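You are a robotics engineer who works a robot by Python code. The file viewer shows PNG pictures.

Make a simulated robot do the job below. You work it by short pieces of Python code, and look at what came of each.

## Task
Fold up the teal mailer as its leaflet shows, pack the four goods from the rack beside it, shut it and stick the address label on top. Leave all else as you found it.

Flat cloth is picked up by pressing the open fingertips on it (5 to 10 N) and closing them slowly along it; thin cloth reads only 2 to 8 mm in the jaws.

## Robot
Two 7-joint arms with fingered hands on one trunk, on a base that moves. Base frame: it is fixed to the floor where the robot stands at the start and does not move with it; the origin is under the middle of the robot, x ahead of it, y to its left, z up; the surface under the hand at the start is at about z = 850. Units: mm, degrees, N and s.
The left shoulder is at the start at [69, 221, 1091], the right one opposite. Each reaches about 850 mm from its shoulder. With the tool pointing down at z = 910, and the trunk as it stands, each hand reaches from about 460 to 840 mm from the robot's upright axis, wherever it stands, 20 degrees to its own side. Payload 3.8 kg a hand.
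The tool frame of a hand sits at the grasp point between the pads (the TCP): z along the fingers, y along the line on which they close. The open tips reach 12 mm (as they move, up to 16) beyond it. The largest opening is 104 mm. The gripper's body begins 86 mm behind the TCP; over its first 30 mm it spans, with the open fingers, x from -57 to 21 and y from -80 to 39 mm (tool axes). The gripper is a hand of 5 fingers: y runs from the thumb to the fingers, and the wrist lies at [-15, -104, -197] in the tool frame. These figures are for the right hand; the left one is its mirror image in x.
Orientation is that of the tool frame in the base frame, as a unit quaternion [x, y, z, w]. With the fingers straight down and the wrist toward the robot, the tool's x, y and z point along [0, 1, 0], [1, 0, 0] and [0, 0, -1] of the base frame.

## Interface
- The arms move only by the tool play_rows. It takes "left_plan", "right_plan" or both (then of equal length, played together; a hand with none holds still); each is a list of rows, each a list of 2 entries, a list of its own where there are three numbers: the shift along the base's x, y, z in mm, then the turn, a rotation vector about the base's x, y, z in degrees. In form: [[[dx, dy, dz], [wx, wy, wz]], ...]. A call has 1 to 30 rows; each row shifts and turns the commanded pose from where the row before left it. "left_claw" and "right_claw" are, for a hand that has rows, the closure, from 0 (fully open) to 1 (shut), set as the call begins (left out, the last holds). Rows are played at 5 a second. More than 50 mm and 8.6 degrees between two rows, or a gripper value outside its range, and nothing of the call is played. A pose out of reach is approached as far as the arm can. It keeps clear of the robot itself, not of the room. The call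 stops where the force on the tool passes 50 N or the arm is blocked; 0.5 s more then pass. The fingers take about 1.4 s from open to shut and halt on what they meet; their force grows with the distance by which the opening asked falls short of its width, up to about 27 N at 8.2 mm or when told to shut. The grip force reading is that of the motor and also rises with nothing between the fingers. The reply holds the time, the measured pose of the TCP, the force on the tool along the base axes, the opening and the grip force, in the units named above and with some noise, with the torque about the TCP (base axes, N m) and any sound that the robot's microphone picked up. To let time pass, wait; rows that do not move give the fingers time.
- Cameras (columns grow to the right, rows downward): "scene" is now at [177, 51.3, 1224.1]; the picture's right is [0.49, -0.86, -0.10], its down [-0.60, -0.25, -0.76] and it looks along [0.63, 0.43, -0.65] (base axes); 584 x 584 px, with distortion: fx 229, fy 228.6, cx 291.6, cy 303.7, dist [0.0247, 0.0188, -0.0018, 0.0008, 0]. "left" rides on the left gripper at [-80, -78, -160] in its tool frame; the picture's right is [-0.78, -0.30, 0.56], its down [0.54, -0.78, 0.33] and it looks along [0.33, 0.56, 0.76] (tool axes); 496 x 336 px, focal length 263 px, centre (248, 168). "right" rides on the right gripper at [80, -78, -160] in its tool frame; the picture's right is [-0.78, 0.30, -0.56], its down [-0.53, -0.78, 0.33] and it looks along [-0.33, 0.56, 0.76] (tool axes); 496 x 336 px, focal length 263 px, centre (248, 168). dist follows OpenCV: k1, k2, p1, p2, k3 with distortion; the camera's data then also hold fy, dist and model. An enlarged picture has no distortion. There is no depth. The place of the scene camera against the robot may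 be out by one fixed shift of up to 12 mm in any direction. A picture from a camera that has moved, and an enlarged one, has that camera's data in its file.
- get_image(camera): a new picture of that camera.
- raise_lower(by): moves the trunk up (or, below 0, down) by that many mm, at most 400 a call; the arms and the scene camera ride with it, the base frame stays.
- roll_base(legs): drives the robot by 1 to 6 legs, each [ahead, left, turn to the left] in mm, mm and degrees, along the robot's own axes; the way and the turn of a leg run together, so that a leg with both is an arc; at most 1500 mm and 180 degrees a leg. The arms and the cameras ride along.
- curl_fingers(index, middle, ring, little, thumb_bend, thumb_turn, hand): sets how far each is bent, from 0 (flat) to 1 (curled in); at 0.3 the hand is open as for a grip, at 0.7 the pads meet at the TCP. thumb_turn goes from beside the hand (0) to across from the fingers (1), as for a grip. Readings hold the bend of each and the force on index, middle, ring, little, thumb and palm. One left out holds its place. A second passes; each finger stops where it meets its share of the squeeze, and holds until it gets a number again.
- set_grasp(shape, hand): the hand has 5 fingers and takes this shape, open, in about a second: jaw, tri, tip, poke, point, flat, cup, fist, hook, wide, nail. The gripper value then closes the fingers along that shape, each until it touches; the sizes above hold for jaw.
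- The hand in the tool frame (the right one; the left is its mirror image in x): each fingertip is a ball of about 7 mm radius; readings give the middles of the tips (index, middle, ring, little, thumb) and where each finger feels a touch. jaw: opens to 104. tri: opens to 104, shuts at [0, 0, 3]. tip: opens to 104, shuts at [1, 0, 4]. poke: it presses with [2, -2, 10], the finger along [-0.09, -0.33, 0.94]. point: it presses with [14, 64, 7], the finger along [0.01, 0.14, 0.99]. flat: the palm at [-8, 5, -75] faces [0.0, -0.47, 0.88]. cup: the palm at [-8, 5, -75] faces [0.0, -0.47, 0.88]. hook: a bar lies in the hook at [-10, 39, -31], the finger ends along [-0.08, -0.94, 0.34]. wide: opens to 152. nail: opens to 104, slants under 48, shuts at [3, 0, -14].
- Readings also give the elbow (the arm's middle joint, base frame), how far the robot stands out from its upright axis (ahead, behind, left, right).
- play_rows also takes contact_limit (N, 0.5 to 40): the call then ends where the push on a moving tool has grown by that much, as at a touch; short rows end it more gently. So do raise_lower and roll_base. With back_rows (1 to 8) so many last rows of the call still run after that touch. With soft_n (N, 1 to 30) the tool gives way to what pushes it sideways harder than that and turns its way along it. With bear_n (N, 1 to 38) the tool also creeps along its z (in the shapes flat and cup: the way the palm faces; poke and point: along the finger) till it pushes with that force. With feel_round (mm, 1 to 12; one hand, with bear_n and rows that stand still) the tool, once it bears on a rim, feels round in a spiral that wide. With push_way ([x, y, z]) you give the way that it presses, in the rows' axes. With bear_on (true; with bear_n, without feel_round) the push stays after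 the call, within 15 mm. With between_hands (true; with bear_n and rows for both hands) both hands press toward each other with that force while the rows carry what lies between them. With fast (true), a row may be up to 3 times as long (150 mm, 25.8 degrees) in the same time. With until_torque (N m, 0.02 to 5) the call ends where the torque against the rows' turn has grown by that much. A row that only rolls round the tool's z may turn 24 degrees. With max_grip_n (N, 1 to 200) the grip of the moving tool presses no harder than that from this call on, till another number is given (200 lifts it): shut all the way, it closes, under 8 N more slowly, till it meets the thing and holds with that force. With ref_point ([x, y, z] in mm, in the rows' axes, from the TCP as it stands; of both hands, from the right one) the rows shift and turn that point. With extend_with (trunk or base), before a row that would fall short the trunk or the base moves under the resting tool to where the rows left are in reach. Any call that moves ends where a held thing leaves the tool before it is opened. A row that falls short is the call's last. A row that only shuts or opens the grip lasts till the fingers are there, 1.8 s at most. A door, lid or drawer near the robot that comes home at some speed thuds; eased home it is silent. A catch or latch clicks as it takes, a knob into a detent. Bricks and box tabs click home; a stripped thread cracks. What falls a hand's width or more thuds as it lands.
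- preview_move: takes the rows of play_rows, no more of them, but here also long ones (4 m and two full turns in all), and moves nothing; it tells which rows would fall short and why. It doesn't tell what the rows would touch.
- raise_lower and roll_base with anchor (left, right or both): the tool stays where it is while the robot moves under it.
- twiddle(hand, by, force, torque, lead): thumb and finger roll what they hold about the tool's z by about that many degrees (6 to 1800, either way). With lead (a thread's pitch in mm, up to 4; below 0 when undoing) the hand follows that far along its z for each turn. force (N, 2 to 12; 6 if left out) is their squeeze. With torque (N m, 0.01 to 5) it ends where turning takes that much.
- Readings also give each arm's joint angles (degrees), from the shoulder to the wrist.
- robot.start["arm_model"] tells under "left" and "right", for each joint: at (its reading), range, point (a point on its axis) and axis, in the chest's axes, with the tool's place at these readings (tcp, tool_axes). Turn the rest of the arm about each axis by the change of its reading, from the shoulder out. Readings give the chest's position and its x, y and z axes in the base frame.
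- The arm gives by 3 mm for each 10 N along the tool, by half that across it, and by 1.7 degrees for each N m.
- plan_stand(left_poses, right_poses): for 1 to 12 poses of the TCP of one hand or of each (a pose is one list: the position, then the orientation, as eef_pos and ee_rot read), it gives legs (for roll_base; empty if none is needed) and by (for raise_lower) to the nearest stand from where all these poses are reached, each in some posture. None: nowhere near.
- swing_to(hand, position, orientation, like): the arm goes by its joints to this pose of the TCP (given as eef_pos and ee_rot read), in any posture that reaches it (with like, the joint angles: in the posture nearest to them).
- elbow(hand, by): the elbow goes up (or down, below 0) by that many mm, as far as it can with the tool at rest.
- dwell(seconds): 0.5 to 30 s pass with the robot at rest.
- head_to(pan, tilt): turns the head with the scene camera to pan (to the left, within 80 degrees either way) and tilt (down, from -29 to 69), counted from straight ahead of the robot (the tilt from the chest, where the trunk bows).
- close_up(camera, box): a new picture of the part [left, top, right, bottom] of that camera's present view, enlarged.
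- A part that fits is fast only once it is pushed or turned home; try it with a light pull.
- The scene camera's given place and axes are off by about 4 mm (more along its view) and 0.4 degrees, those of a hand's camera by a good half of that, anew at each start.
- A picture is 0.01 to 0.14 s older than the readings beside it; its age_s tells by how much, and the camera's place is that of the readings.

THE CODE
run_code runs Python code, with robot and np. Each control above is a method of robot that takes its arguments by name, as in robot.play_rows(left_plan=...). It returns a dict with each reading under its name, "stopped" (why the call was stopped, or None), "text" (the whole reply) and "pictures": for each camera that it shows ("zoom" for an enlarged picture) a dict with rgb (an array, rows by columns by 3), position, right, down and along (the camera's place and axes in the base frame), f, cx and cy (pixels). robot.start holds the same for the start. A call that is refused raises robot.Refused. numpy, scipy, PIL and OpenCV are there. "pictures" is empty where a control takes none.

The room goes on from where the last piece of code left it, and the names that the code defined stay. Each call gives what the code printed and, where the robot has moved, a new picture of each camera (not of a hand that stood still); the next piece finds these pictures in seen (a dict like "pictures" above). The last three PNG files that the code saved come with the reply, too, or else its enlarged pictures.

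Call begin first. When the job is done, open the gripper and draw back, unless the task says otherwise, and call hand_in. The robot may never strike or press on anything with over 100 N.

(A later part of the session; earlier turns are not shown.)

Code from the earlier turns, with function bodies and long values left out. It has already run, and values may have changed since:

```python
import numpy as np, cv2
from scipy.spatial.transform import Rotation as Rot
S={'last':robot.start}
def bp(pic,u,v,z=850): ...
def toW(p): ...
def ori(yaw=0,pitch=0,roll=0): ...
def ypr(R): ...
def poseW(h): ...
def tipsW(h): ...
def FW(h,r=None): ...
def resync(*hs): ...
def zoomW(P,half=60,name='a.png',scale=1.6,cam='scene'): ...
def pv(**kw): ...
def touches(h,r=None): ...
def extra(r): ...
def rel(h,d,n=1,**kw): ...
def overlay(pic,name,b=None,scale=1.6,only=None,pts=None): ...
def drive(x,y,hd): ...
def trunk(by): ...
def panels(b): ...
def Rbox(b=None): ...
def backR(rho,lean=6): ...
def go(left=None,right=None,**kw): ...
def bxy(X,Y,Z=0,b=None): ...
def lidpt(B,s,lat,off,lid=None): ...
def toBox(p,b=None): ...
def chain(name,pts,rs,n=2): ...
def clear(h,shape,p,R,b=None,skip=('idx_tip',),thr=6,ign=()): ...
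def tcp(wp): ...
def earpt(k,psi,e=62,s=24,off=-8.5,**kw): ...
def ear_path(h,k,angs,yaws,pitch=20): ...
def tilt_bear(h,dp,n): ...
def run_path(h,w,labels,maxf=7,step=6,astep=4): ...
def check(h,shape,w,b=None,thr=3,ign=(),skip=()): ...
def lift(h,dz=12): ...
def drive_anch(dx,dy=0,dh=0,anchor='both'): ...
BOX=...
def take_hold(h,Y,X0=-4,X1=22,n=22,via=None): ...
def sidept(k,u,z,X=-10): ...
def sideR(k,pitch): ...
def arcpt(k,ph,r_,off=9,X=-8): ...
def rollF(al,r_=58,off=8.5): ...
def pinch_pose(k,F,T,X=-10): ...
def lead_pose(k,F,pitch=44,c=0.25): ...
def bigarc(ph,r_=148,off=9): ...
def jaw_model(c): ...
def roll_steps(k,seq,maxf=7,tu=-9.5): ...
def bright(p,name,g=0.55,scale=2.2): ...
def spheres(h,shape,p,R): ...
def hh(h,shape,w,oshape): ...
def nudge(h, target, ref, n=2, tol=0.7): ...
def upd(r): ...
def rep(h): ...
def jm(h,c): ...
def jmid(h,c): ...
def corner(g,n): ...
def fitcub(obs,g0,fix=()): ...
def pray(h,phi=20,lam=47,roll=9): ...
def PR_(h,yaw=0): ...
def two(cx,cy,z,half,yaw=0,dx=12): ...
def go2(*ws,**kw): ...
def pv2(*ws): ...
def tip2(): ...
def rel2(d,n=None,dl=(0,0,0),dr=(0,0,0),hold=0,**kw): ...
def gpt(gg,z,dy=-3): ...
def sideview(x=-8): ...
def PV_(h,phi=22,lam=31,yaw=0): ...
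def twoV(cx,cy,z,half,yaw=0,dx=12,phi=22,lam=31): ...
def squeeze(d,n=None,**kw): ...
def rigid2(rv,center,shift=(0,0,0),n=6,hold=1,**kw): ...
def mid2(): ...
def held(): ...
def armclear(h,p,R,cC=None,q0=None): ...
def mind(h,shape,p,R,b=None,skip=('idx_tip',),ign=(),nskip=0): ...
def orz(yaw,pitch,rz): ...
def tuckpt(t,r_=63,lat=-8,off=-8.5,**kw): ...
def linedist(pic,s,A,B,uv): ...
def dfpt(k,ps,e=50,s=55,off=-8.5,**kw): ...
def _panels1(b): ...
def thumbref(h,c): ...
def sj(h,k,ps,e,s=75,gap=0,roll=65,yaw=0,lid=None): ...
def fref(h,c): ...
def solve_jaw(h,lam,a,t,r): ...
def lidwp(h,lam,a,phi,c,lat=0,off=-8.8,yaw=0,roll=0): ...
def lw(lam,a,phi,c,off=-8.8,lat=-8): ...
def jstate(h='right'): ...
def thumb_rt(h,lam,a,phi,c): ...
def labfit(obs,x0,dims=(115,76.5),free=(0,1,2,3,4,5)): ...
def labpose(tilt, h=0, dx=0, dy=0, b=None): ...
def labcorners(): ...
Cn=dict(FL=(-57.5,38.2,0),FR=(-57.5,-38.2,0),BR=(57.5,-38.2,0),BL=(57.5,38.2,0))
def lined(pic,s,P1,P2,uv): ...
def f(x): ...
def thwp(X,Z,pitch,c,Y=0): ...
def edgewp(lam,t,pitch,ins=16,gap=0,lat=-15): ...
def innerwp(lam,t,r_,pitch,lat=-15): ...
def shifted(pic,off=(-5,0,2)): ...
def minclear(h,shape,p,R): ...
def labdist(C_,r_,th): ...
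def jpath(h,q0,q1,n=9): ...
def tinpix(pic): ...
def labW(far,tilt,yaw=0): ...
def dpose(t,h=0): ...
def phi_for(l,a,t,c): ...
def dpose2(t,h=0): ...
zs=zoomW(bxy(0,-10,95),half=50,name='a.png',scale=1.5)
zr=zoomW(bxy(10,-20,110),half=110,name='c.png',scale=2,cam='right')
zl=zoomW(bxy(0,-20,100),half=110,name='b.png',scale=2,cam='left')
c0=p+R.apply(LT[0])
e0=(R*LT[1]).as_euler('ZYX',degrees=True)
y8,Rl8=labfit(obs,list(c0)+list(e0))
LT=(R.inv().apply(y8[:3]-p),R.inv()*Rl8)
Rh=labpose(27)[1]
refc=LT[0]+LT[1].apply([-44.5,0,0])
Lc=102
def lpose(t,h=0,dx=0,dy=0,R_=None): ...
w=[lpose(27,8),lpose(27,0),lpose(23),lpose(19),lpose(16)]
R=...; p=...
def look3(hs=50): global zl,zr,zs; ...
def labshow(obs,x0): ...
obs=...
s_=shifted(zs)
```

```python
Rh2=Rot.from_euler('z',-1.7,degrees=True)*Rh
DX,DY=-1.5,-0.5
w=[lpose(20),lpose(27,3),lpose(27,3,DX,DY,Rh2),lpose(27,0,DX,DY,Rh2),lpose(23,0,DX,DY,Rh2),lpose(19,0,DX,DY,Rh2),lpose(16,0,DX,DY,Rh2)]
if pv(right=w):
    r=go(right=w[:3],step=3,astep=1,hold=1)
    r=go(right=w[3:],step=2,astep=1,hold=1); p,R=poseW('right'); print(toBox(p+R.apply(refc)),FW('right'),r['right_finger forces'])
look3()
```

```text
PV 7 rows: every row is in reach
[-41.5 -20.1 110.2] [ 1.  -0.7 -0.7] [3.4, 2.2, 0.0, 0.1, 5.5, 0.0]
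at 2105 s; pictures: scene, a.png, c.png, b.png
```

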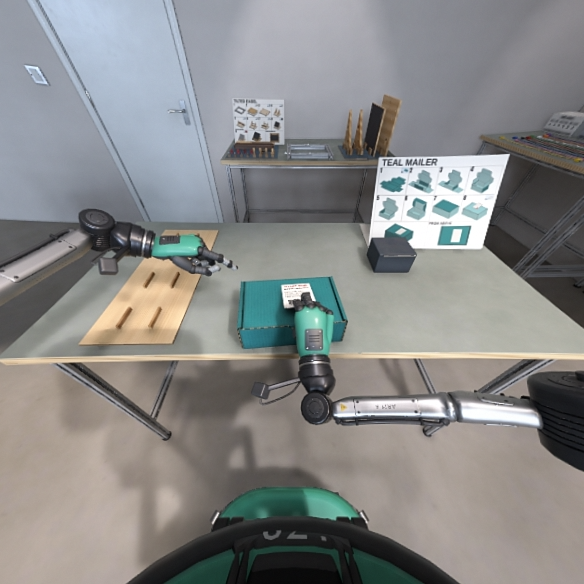

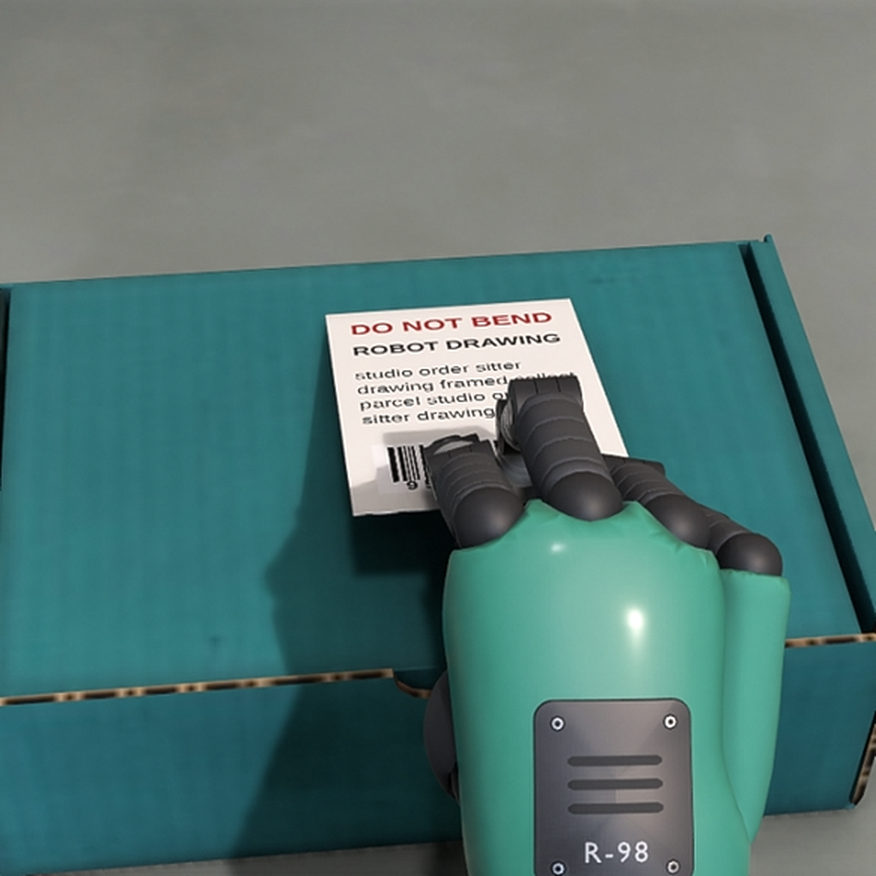

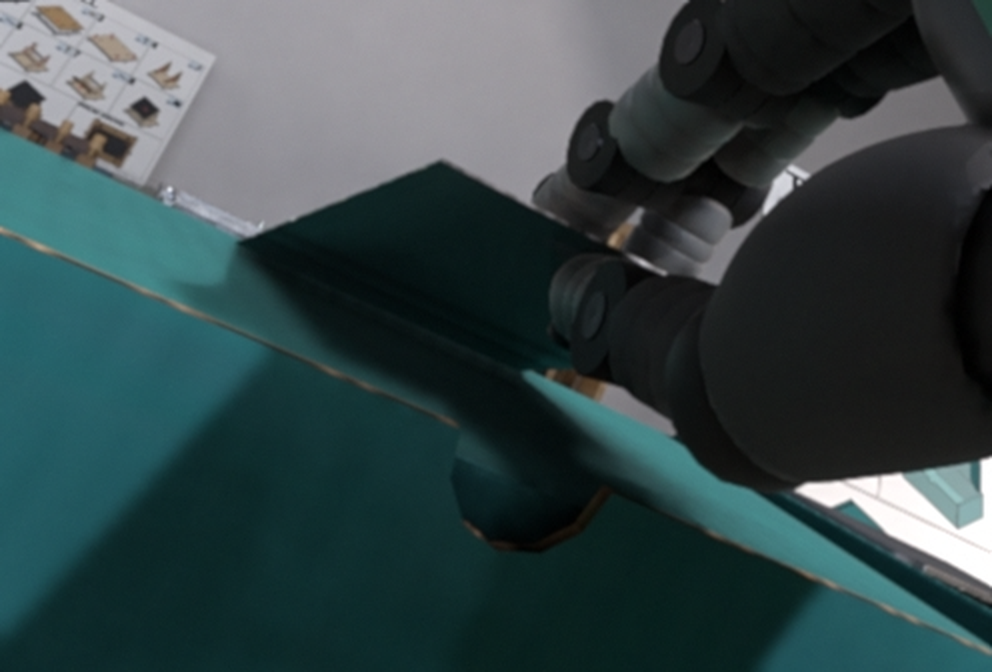

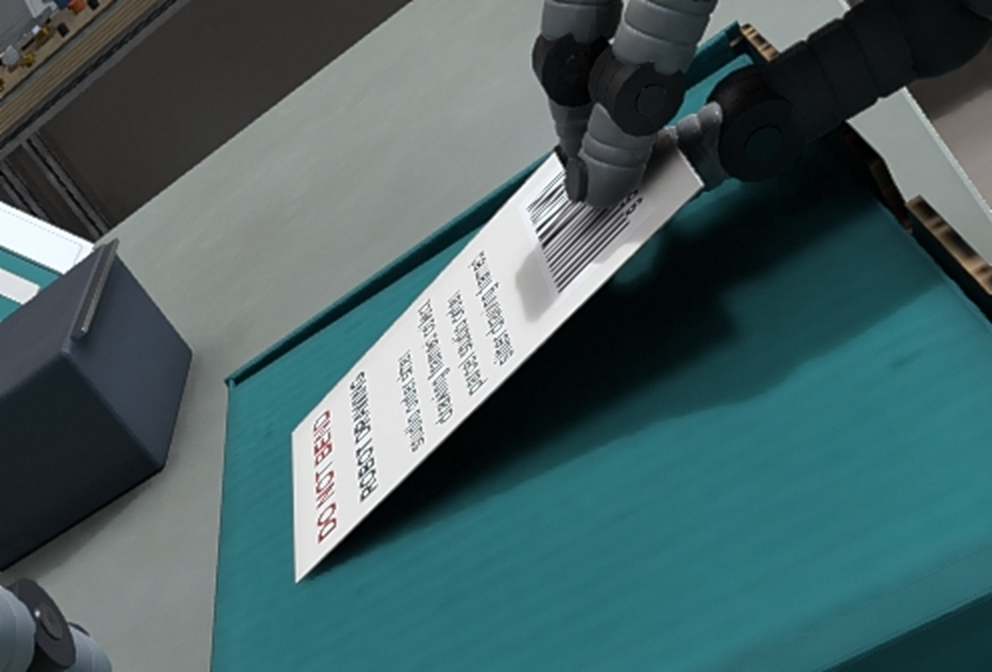

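```python
obs=[(shifted(zs),1.5,dict(BL=(326,314),BR=(570,298),FL=(353,516))),(zr,2,dict(FL=(442,160),BL=(238,243))),(zl,2,dict(BL=(297,583),BR=(292,433),FL=(704,186)))]
y9,Rl9=labshow(obs,[-75,0,98,5,16,0])
s_=shifted(zs)
for nm,uv,Z in [('lab BL',(326,314),83.5),('lab BR',(570,298),83.5)]: print(nm,toBox(toW(bp(s_,uv[0]/1.5,uv[1]/1.5,850+Z))))
print(S['last']['right_bend'])
r=rel('right',[0,0,0],n=4,right_claw=1.0,max_grip_n=2); print(r['right_finger forces'],r['right_bend'])
r=upd(robot.curl_fingers(index=0.58,middle=0.58,hand='right')); extra(r); print(r['right_finger forces'],r['right_bend'],[toBox(t).round(1).tolist() for t in tipsW('right')])
look3()
```

```text
label [-76.5  -0.5  98.5   5.1  14.   -0.4] res [ 0.  4.  1.  2. -2.  5.  1.  0. -2.  0. -5.  1. -2. -1. -2. -2.]
{'FL': [-54.3, 18.5, 112.2], 'FR': [-54.4, -57.9, 112.7], 'BR': [57.3, -58.1, 84.9], 'BL': [57.3, 18.3, 84.4]} yaw rel -0.1
lab BL [60.1 18.4 83.5]
lab BR [ 60.1 -58.3  83.5]
[0.7, 0.7, 1.0, 1.0, 0.7, 1.0]
[1.4, 0.9, 0.0, 0.0, 2.2, 0.1] [0.7, 0.7, 0.98, 0.99, 0.69, 1.0]
[0.0, 0.0, 0.0, 0.0, 0.0, 0.0] [0.7, 0.69, 0.98, 0.99, 0.69, 1.0] [[-39.3, -12.3, 117.3], [-39.4, -29.0, 118.3], [-104.9, -44.4, 125.5], [-111.7, -53.5, 124.8], [-46.2, -19.9, 103.1]]
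at 2107 s; pictures: scene, right, a.png, c.png, b.png
```

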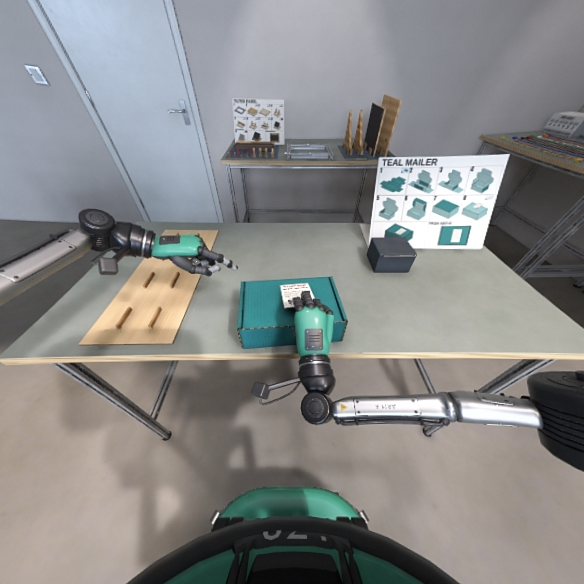

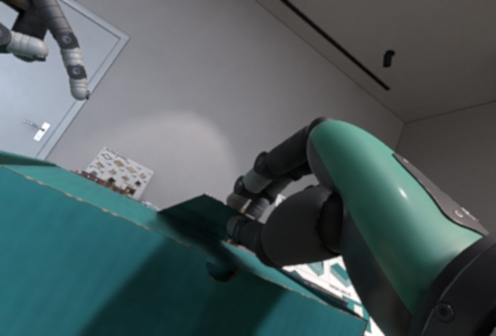

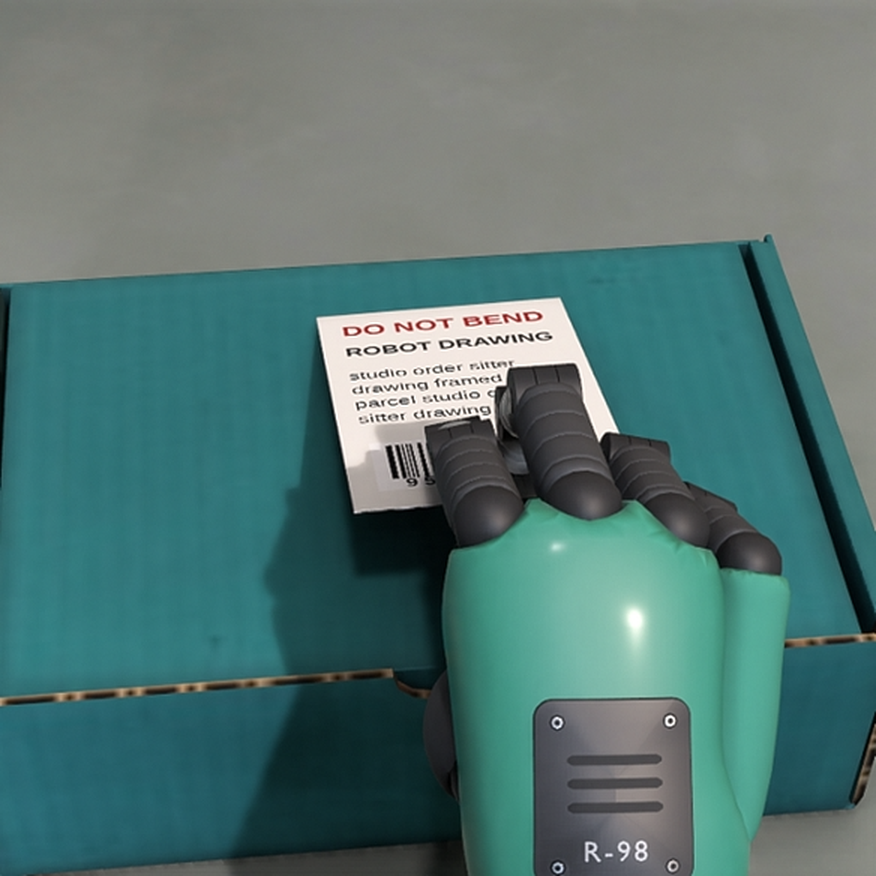

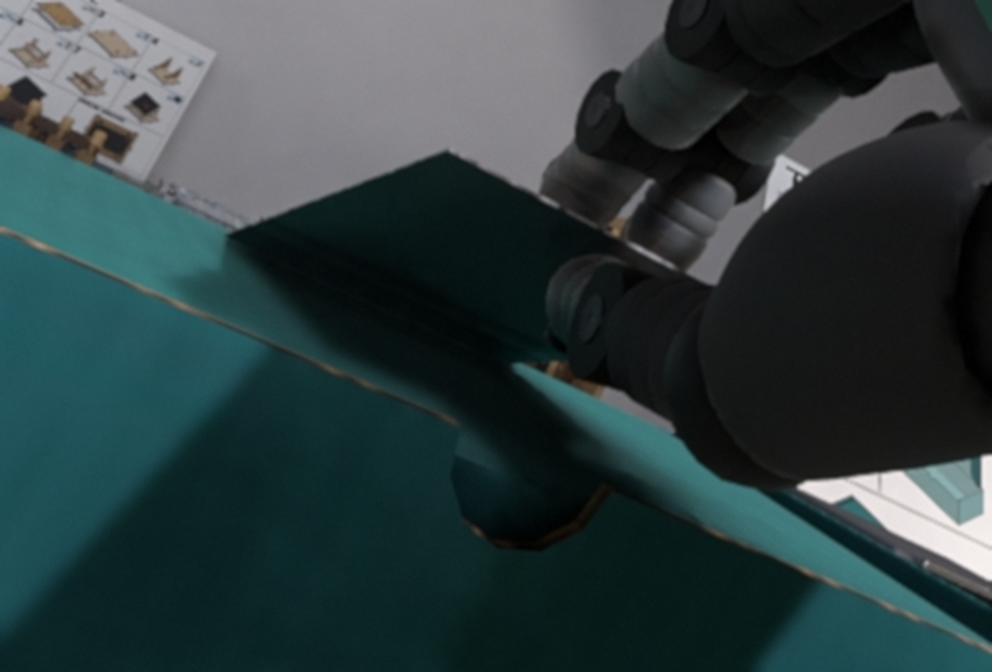

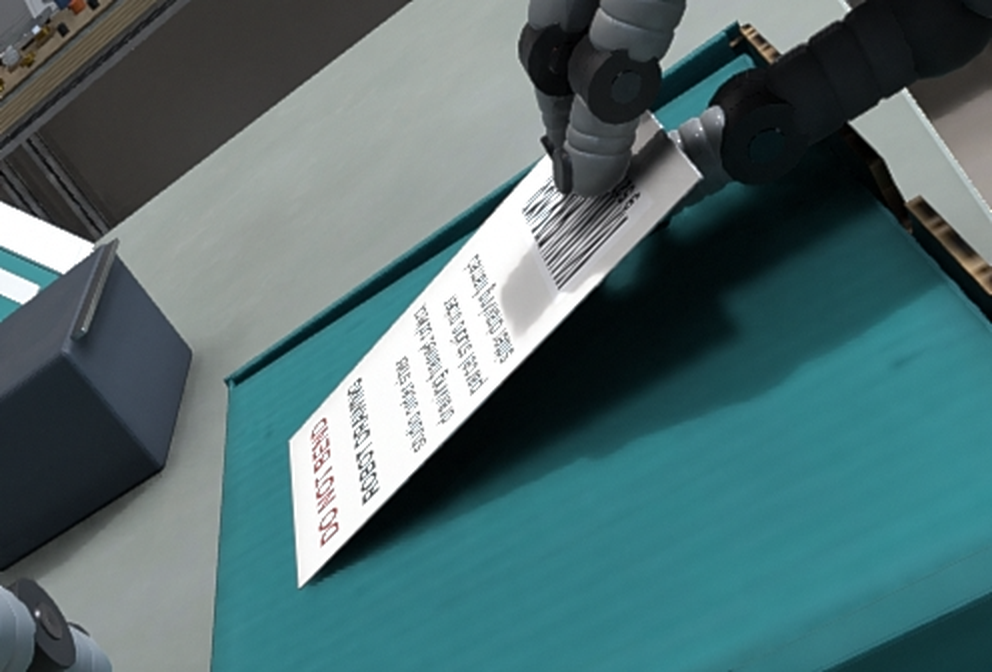

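```python
for i in range(2):
    r=upd(robot.curl_fingers(index=0.42,middle=0.42,hand='right')); extra(r); print(r['right_finger forces'],r['right_bend'],[toBox(t).round(1).tolist() for t in tipsW('right')])
    if r['right_bend'][0]<0.5: break
look3()
```

```text
[0.0, 0.0, 0.1, 0.0, 0.1, 0.0] [0.67, 0.66, 0.98, 0.99, 0.69, 1.0] [[-38.0, -11.7, 120.0], [-37.7, -29.9, 121.9], [-104.9, -44.4, 125.5], [-111.7, -53.5, 124.8], [-46.2, -19.9, 103.1]]
[0.0, 0.0, 0.1, 0.0, 0.1, 0.0] [0.65, 0.64, 0.98, 0.99, 0.69, 1.0] [[-36.6, -12.7, 123.5], [-36.5, -29.7, 123.7], [-104.9, -44.4, 125.5], [-111.7, -53.5, 124.8], [-46.2, -19.9, 103.1]]
at 2110 s; pictures: scene, right, a.png, c.png, b.png
```

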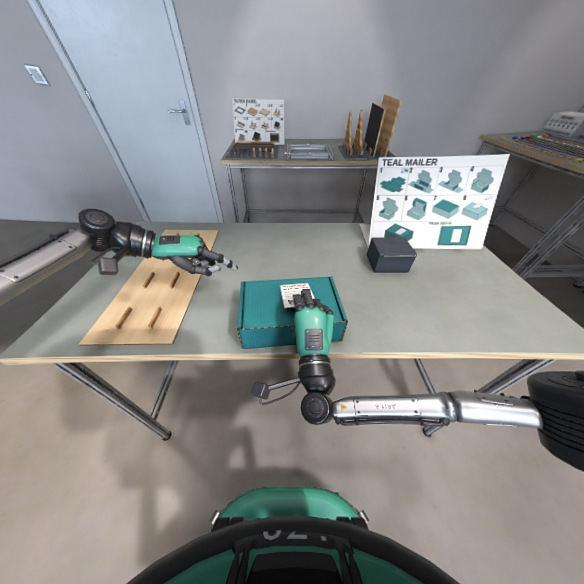

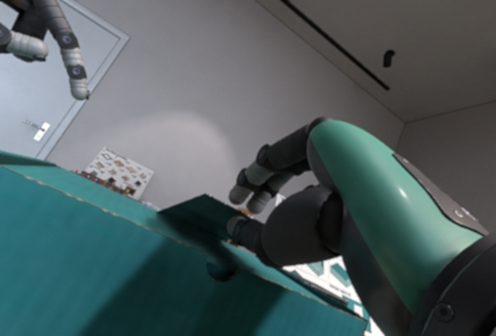

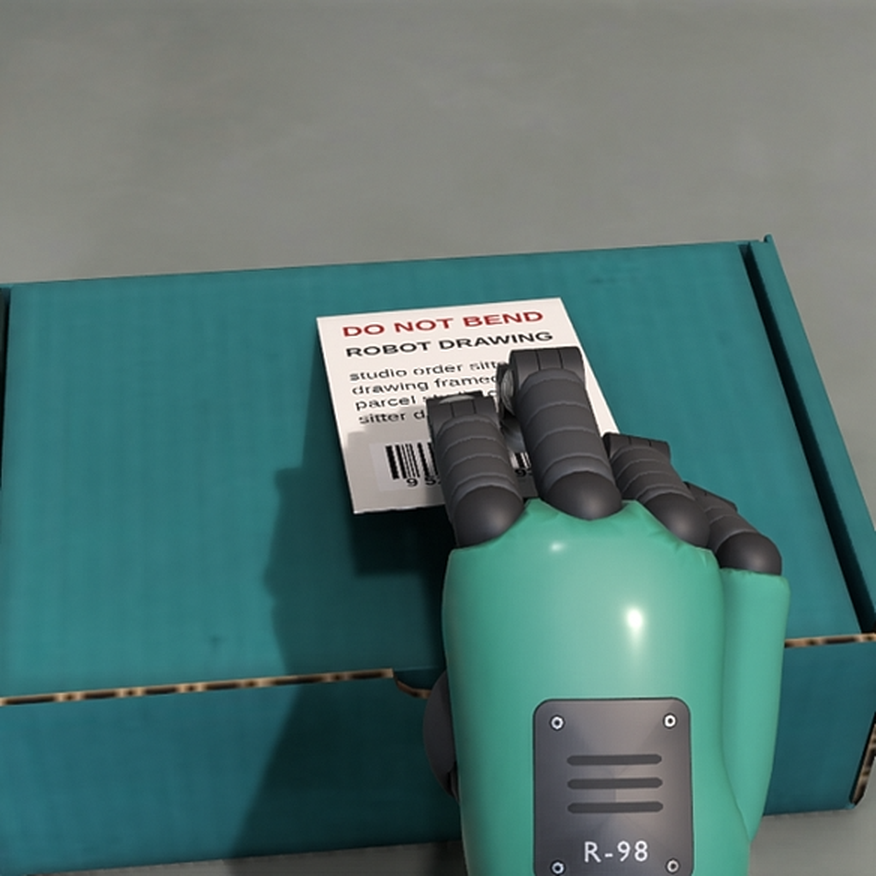

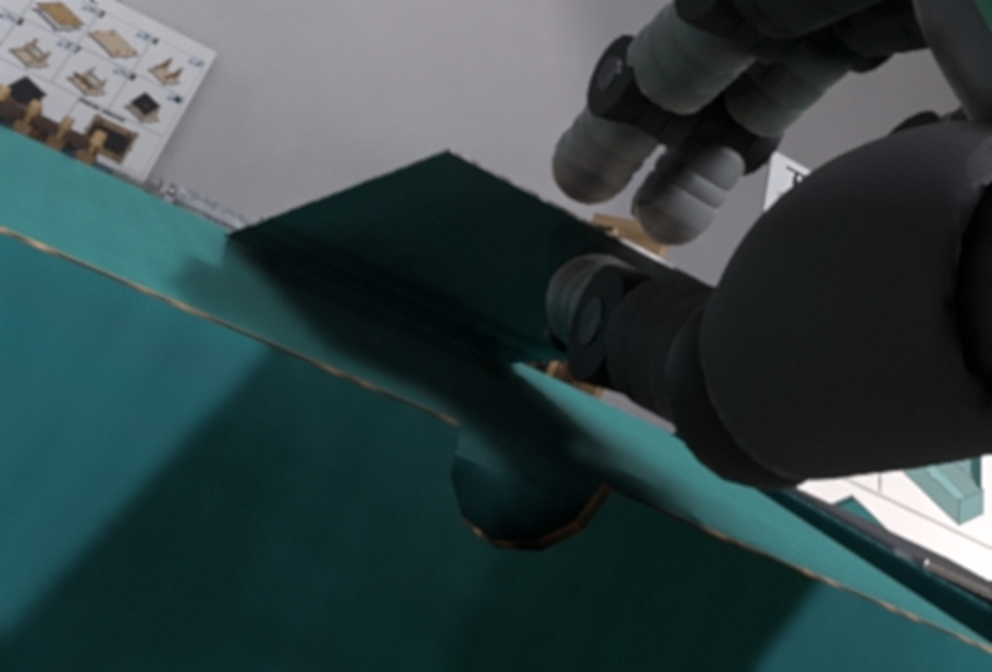

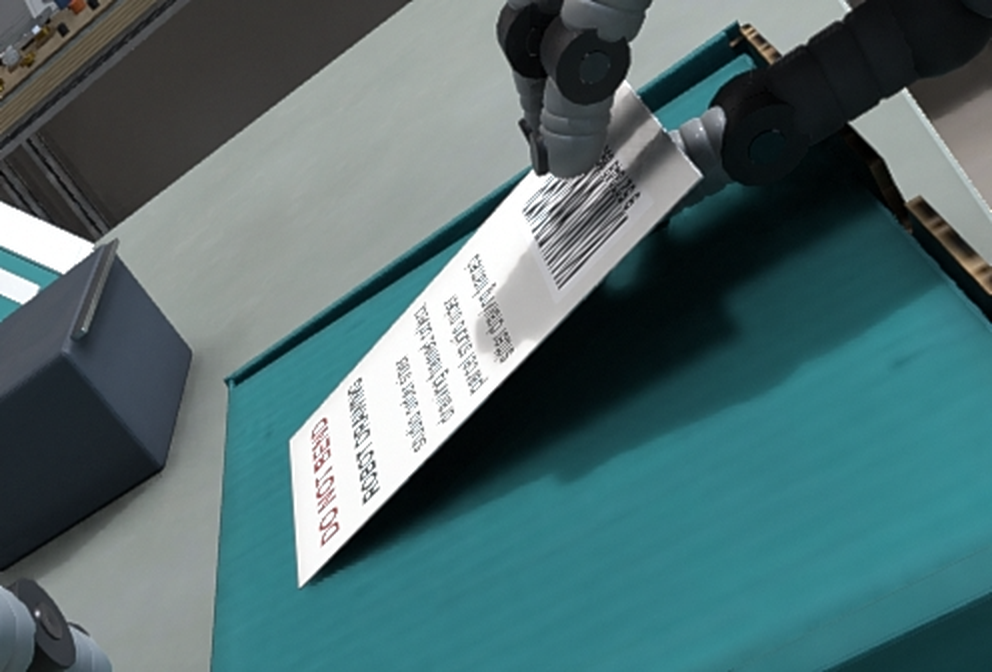

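```python
for i in range(9):
    r=upd(robot.curl_fingers(index=0.42,middle=0.42,hand='right')); extra(r)
    if r['right_bend'][0]<0.47: break
print(r['right_bend'],[toBox(t).round(1).tolist() for t in tipsW('right')])
p,R=poseW('right'); th=tipsW('right')[4]; refT=R.inv().apply(th-p); TH0=toBox(th); RH0=R
def tpose(X,Z,dp,Y=None):
    return (bxy(X,TH0[1] if Y is None else Y,Z),Rot.from_rotvec(Rbox().apply([0,1,0])*np.radians(dp))*RH0,refT)
print(ypr(tpose(0,0,15)[1]))
w=[tpose(-46.5,101,4),tpose(-47,98.5,8),tpose(-47.5,96,12)]
check('right','j8',w,thr=6)
if pv(right=w):
    resync('right')
    for wp in w:
        r=go(right=[wp],step=1.5,astep=1.2); print(toBox(tipsW('right')[4]),FW('right'),r['right_finger forces'])
look3()
```

```text
[0.45, 0.49, 0.98, 0.99, 0.69, 1.0] [[-27.9, -16.6, 146.9], [-29.8, -33.5, 142.4], [-104.9, -44.4, 125.5], [-111.7, -53.5, 124.8], [-46.2, -19.9, 103.1]]
[-1.1 55.1  4.5]
CHK 3 {'th-F': (3.0, 1), 'th_tip-lid': (-1.0, 2), 'th-tuck': (5.0, 2)}
PV 3 rows: every row is in reach
[-47.1 -19.9 102.1] [-0.7 -0.3 -0.2] [0.0, 0.0, 0.1, 0.0, 0.1, 0.0]
[-47.1 -19.5  99.1] [-0.2 -1.3 -0.4] [0.1, 0.0, 0.0, 0.1, 0.0, 0.1]
[-48.1 -17.2  96.7] [-0.3  1.   0.4] [0.0, 0.0, 0.1, 0.0, 0.1, 0.0]
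at 2119 s; pictures: scene, right, a.png, c.png, b.png
```

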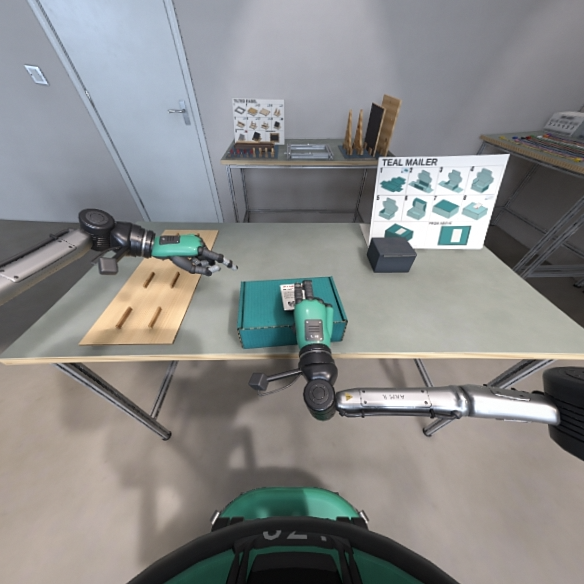

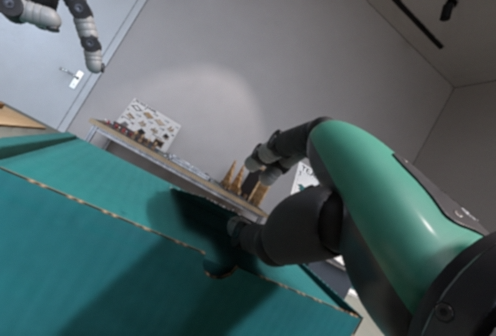

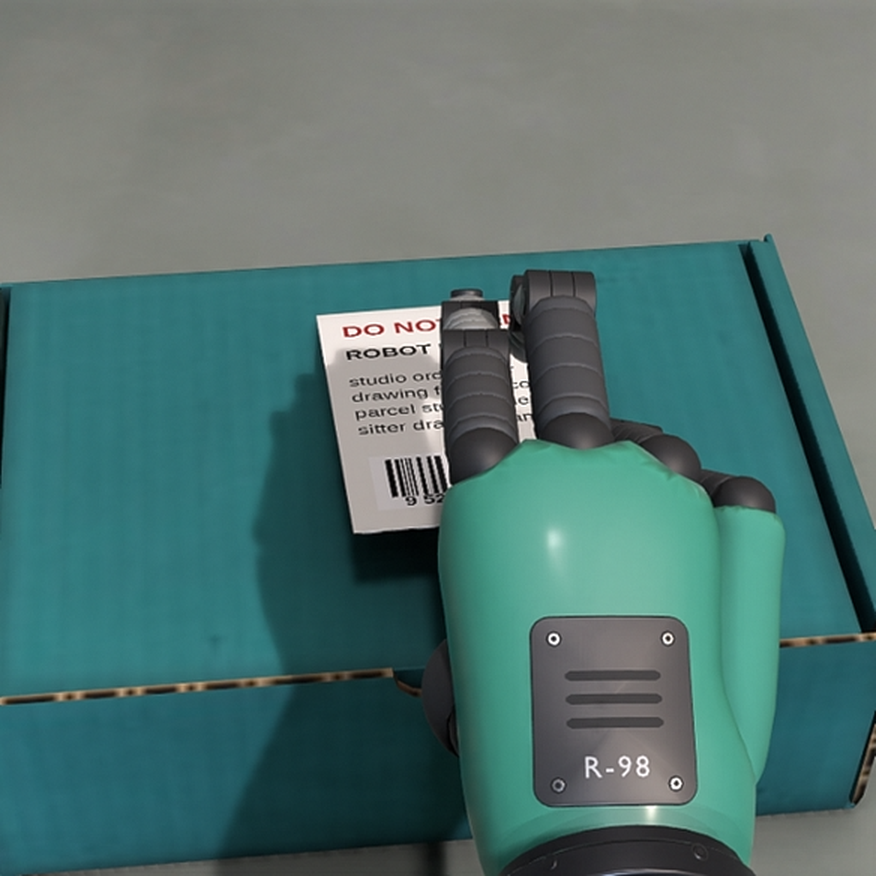

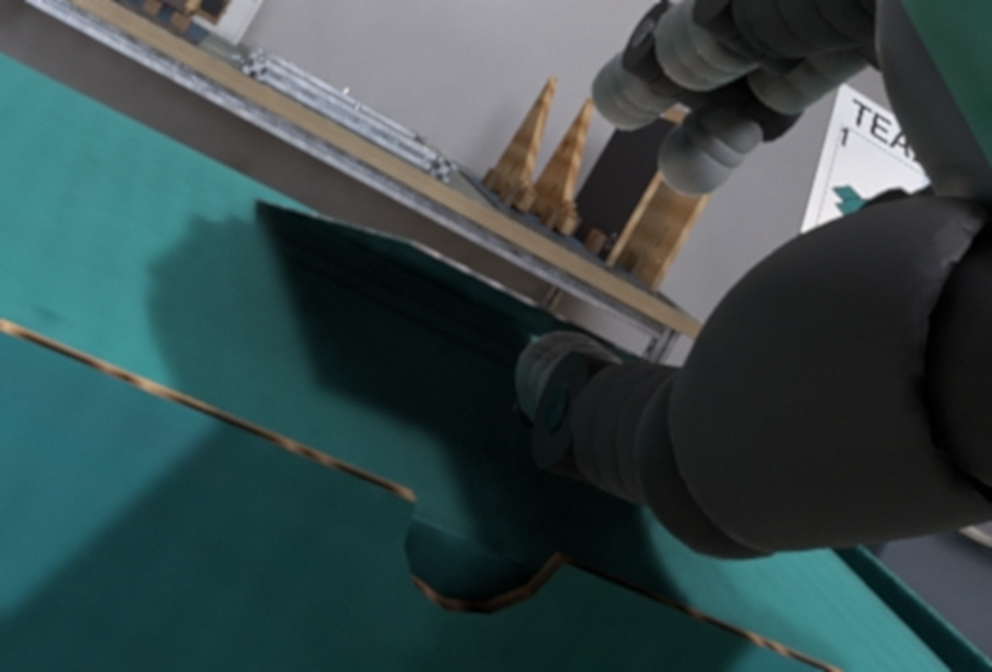

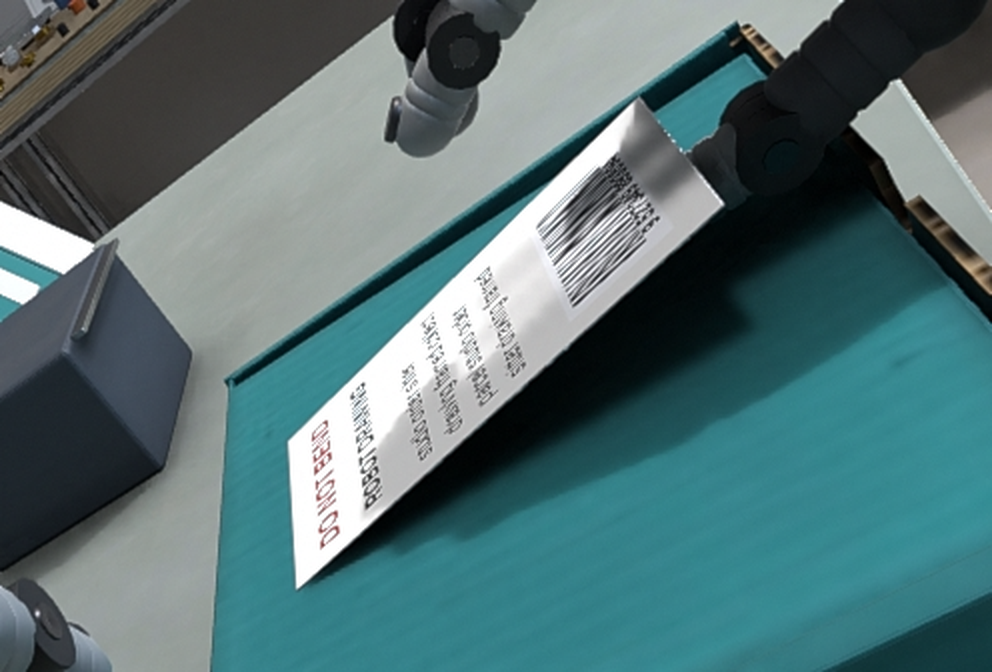

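```python
w=[tpose(-48.5,94.3,16),tpose(-50,92.8,20),tpose(-52,91.8,24),tpose(-54,91.5,26)]
if pv(right=w):
    for wp in w:
        r=go(right=[wp],step=1.2,astep=1.2); print(toBox(tipsW('right')[4]),FW('right'),r['right_finger forces'],touches('right'))
        if r['right_finger forces'][4]>0.6: break
look3()
```

```text
PV 4 rows: every row is in reach
[-48.6 -19.   94.3] [ 0.1 -0.  -0.3] [0.0, 0.0, 0.0, 0.0, 0.0, 0.0] {}
[-51.3 -20.5  92.3] [ 0.2  1.  -0.2] [0.0, 0.1, 0.0, 0.0, 0.0, 0.0] {}
[-52.6 -18.5  92.3] [-0.8  1.  -0.3] [0.0, 0.0, 0.0, 0.1, 0.1, 0.0] {}
[-53.3 -18.3  91.6] [ 0.8 -0.6  0.1] [0.0, 0.0, 0.0, 0.0, 0.0, 0.0] {}
at 2123 s; pictures: scene, right, a.png, c.png, b.png
```

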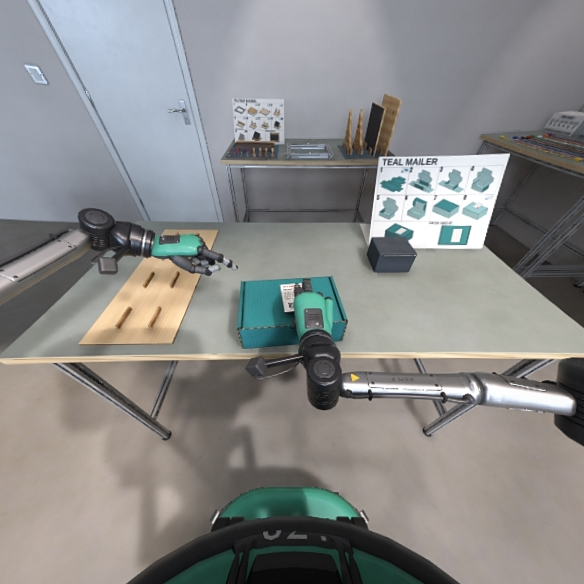

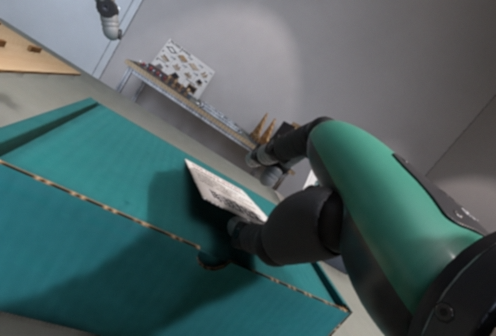

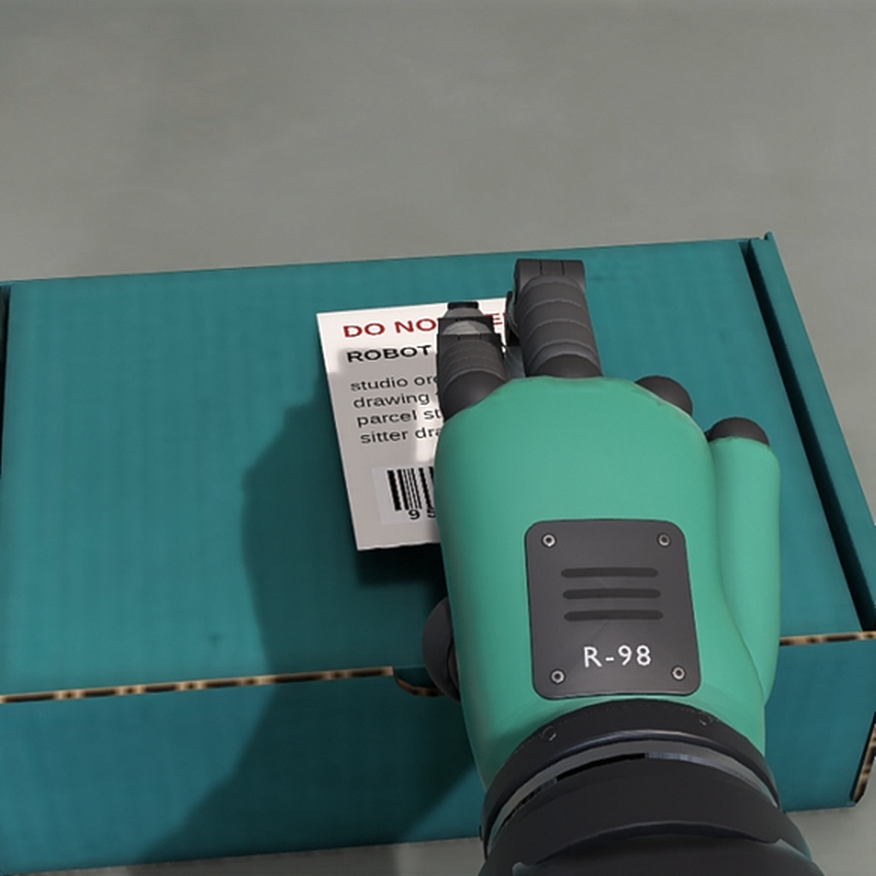

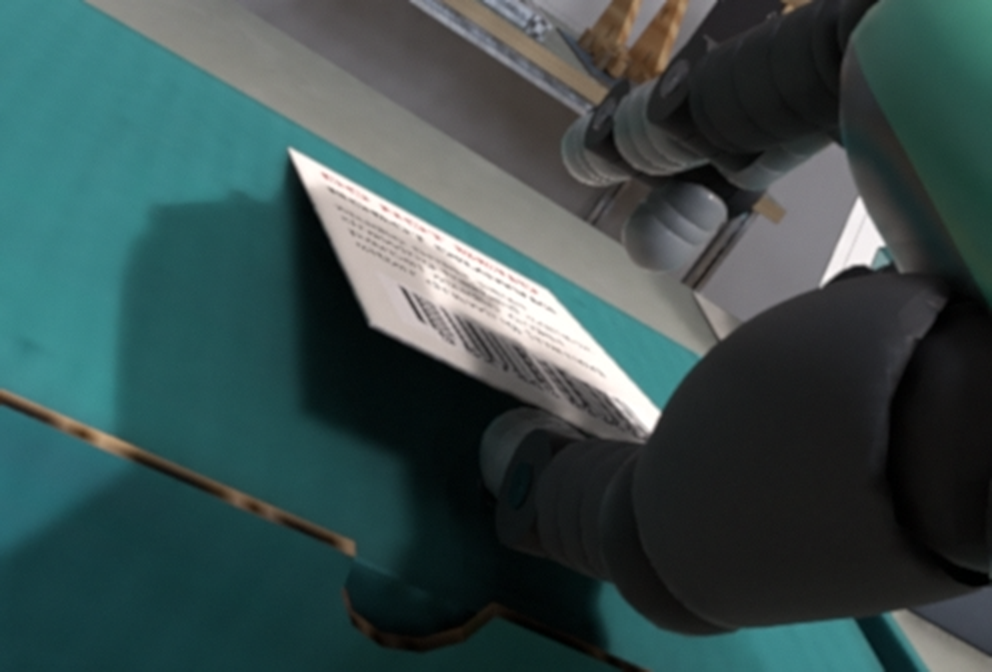

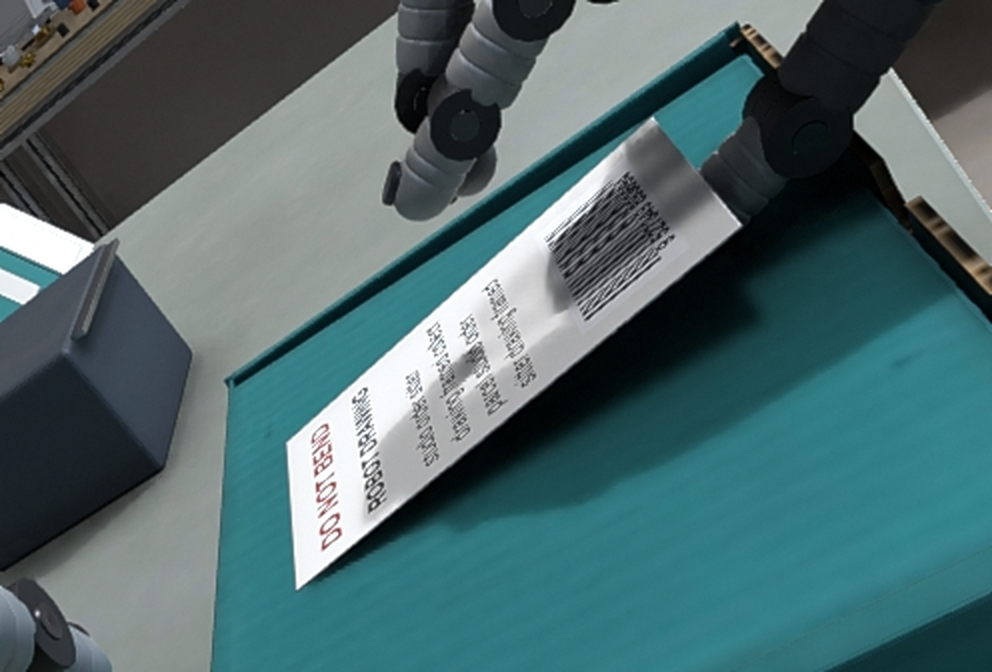

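```python
for X,Z in [(-57,91),(-60,90.6),(-62,90.4)]:
    r=go(right=[tpose(X,Z,27)],step=0.6,astep=1); print(toBox(tipsW('right')[4]),FW('right'),r['right_finger forces'],touches('right'))
    if r['right_finger forces'][4]>0.8: break
look3()
```

```text
[-57.1 -18.3  92.1] [-0.3  0.3  0.4] [0.0, 0.0, 0.0, 0.0, 0.0, 0.0] {}
[-61.2 -19.9  92.2] [-1.1 -0.6  0.2] [0.0, 0.1, 0.0, 0.1, 0.0, 0.1] {}
[-62.4 -18.   90.8] [ 0.2  0.1 -0.1] [0.1, 0.0, 0.1, 0.1, 0.0, 0.0] {}
at 2127 s; pictures: scene, right, a.png, c.png, b.png
```

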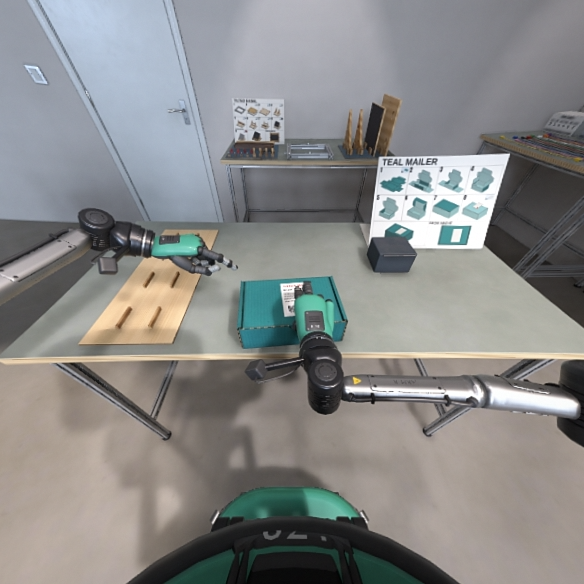

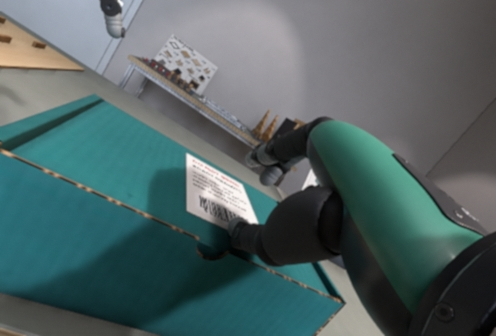

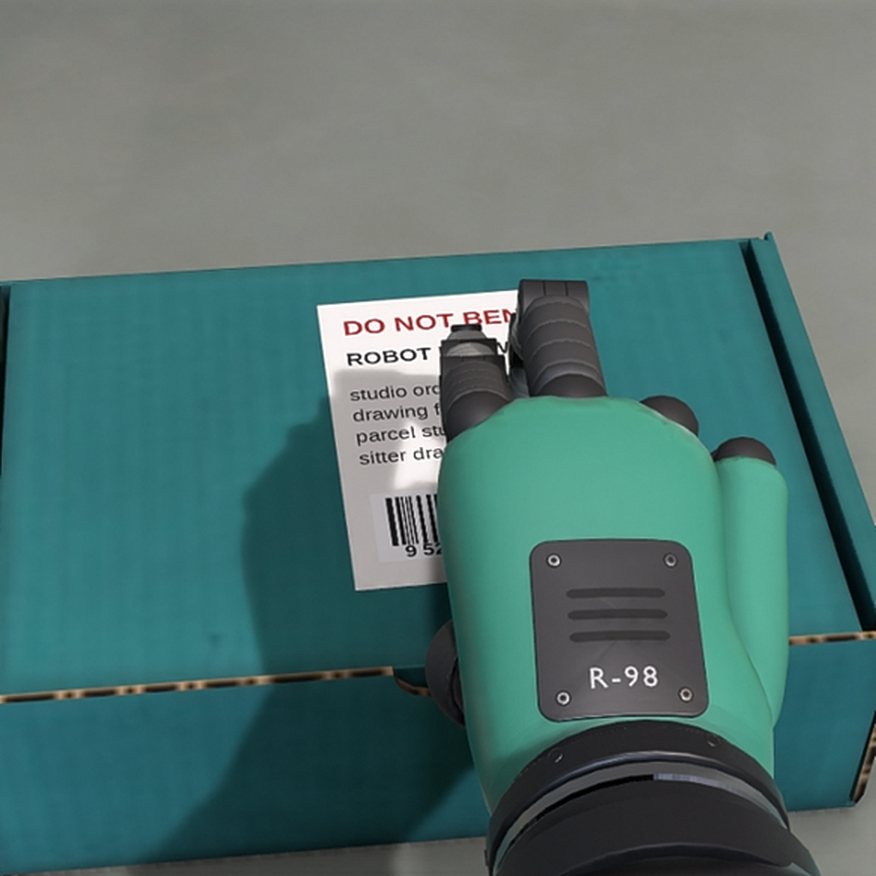

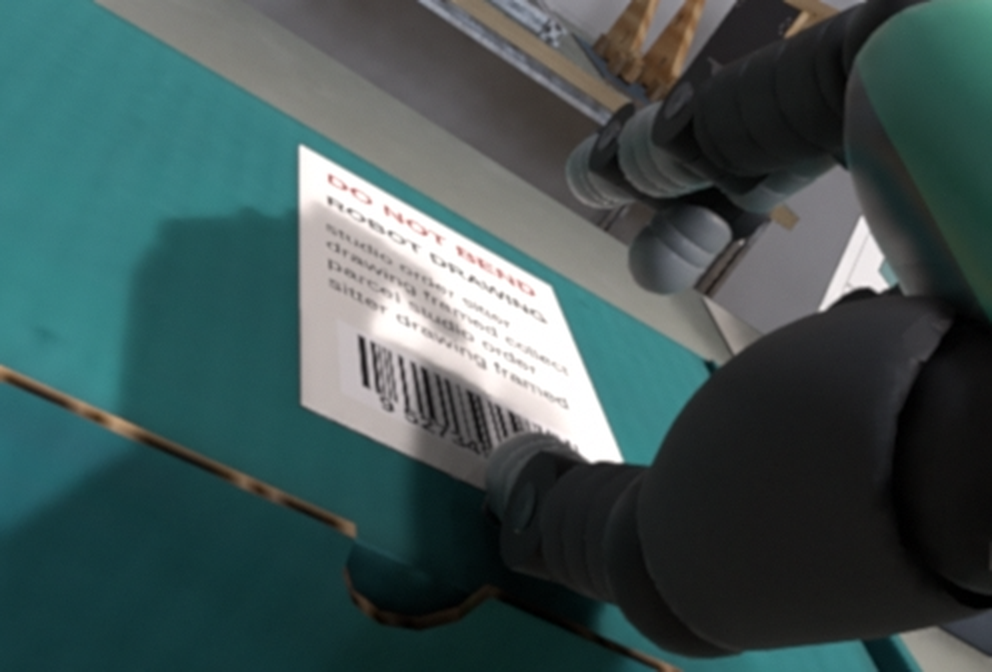

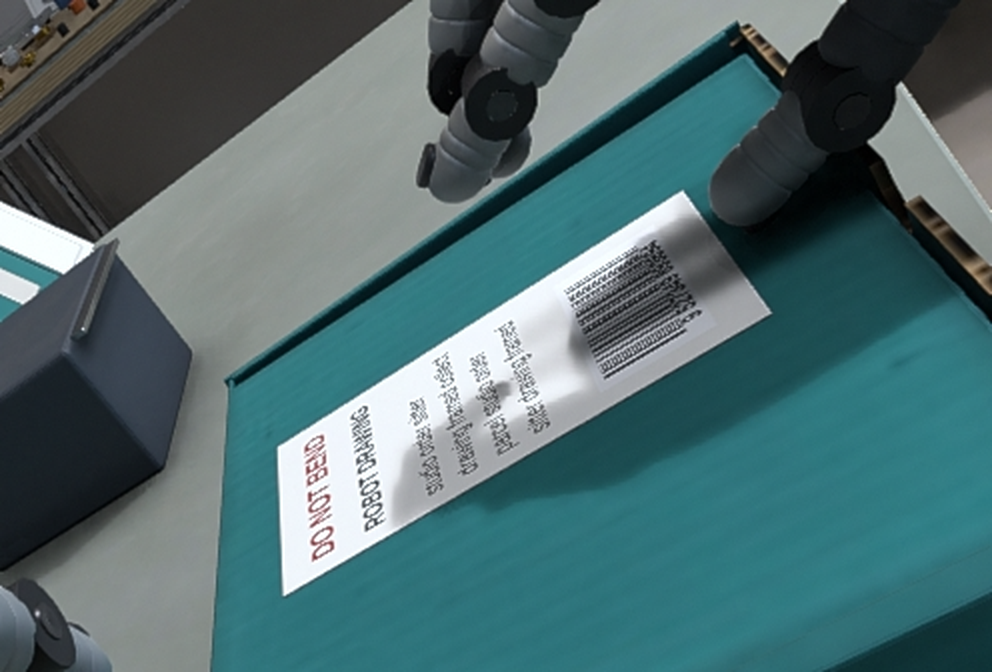

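```python
r=rel('right',[-3,0,12],n=4)
p,R=poseW('right')
w=[(p+[0,0,45],R),(np.array([-90,-130,190.]),ori(0,42)),(np.array([-50,-270,200.]),ori(0,42))]
if pv(right=w): r=go(right=w,step=20)
zs=zoomW(bxy(0,0,84),half=58,name='a.png',scale=1.8)
zl=zoomW(bxy(0,-10,84),half=100,name='b.png',scale=2,cam='left')
```

```text
PV 8 rows: every row is in reach
at 2132 s; pictures: scene, right, a.png, b.png
```

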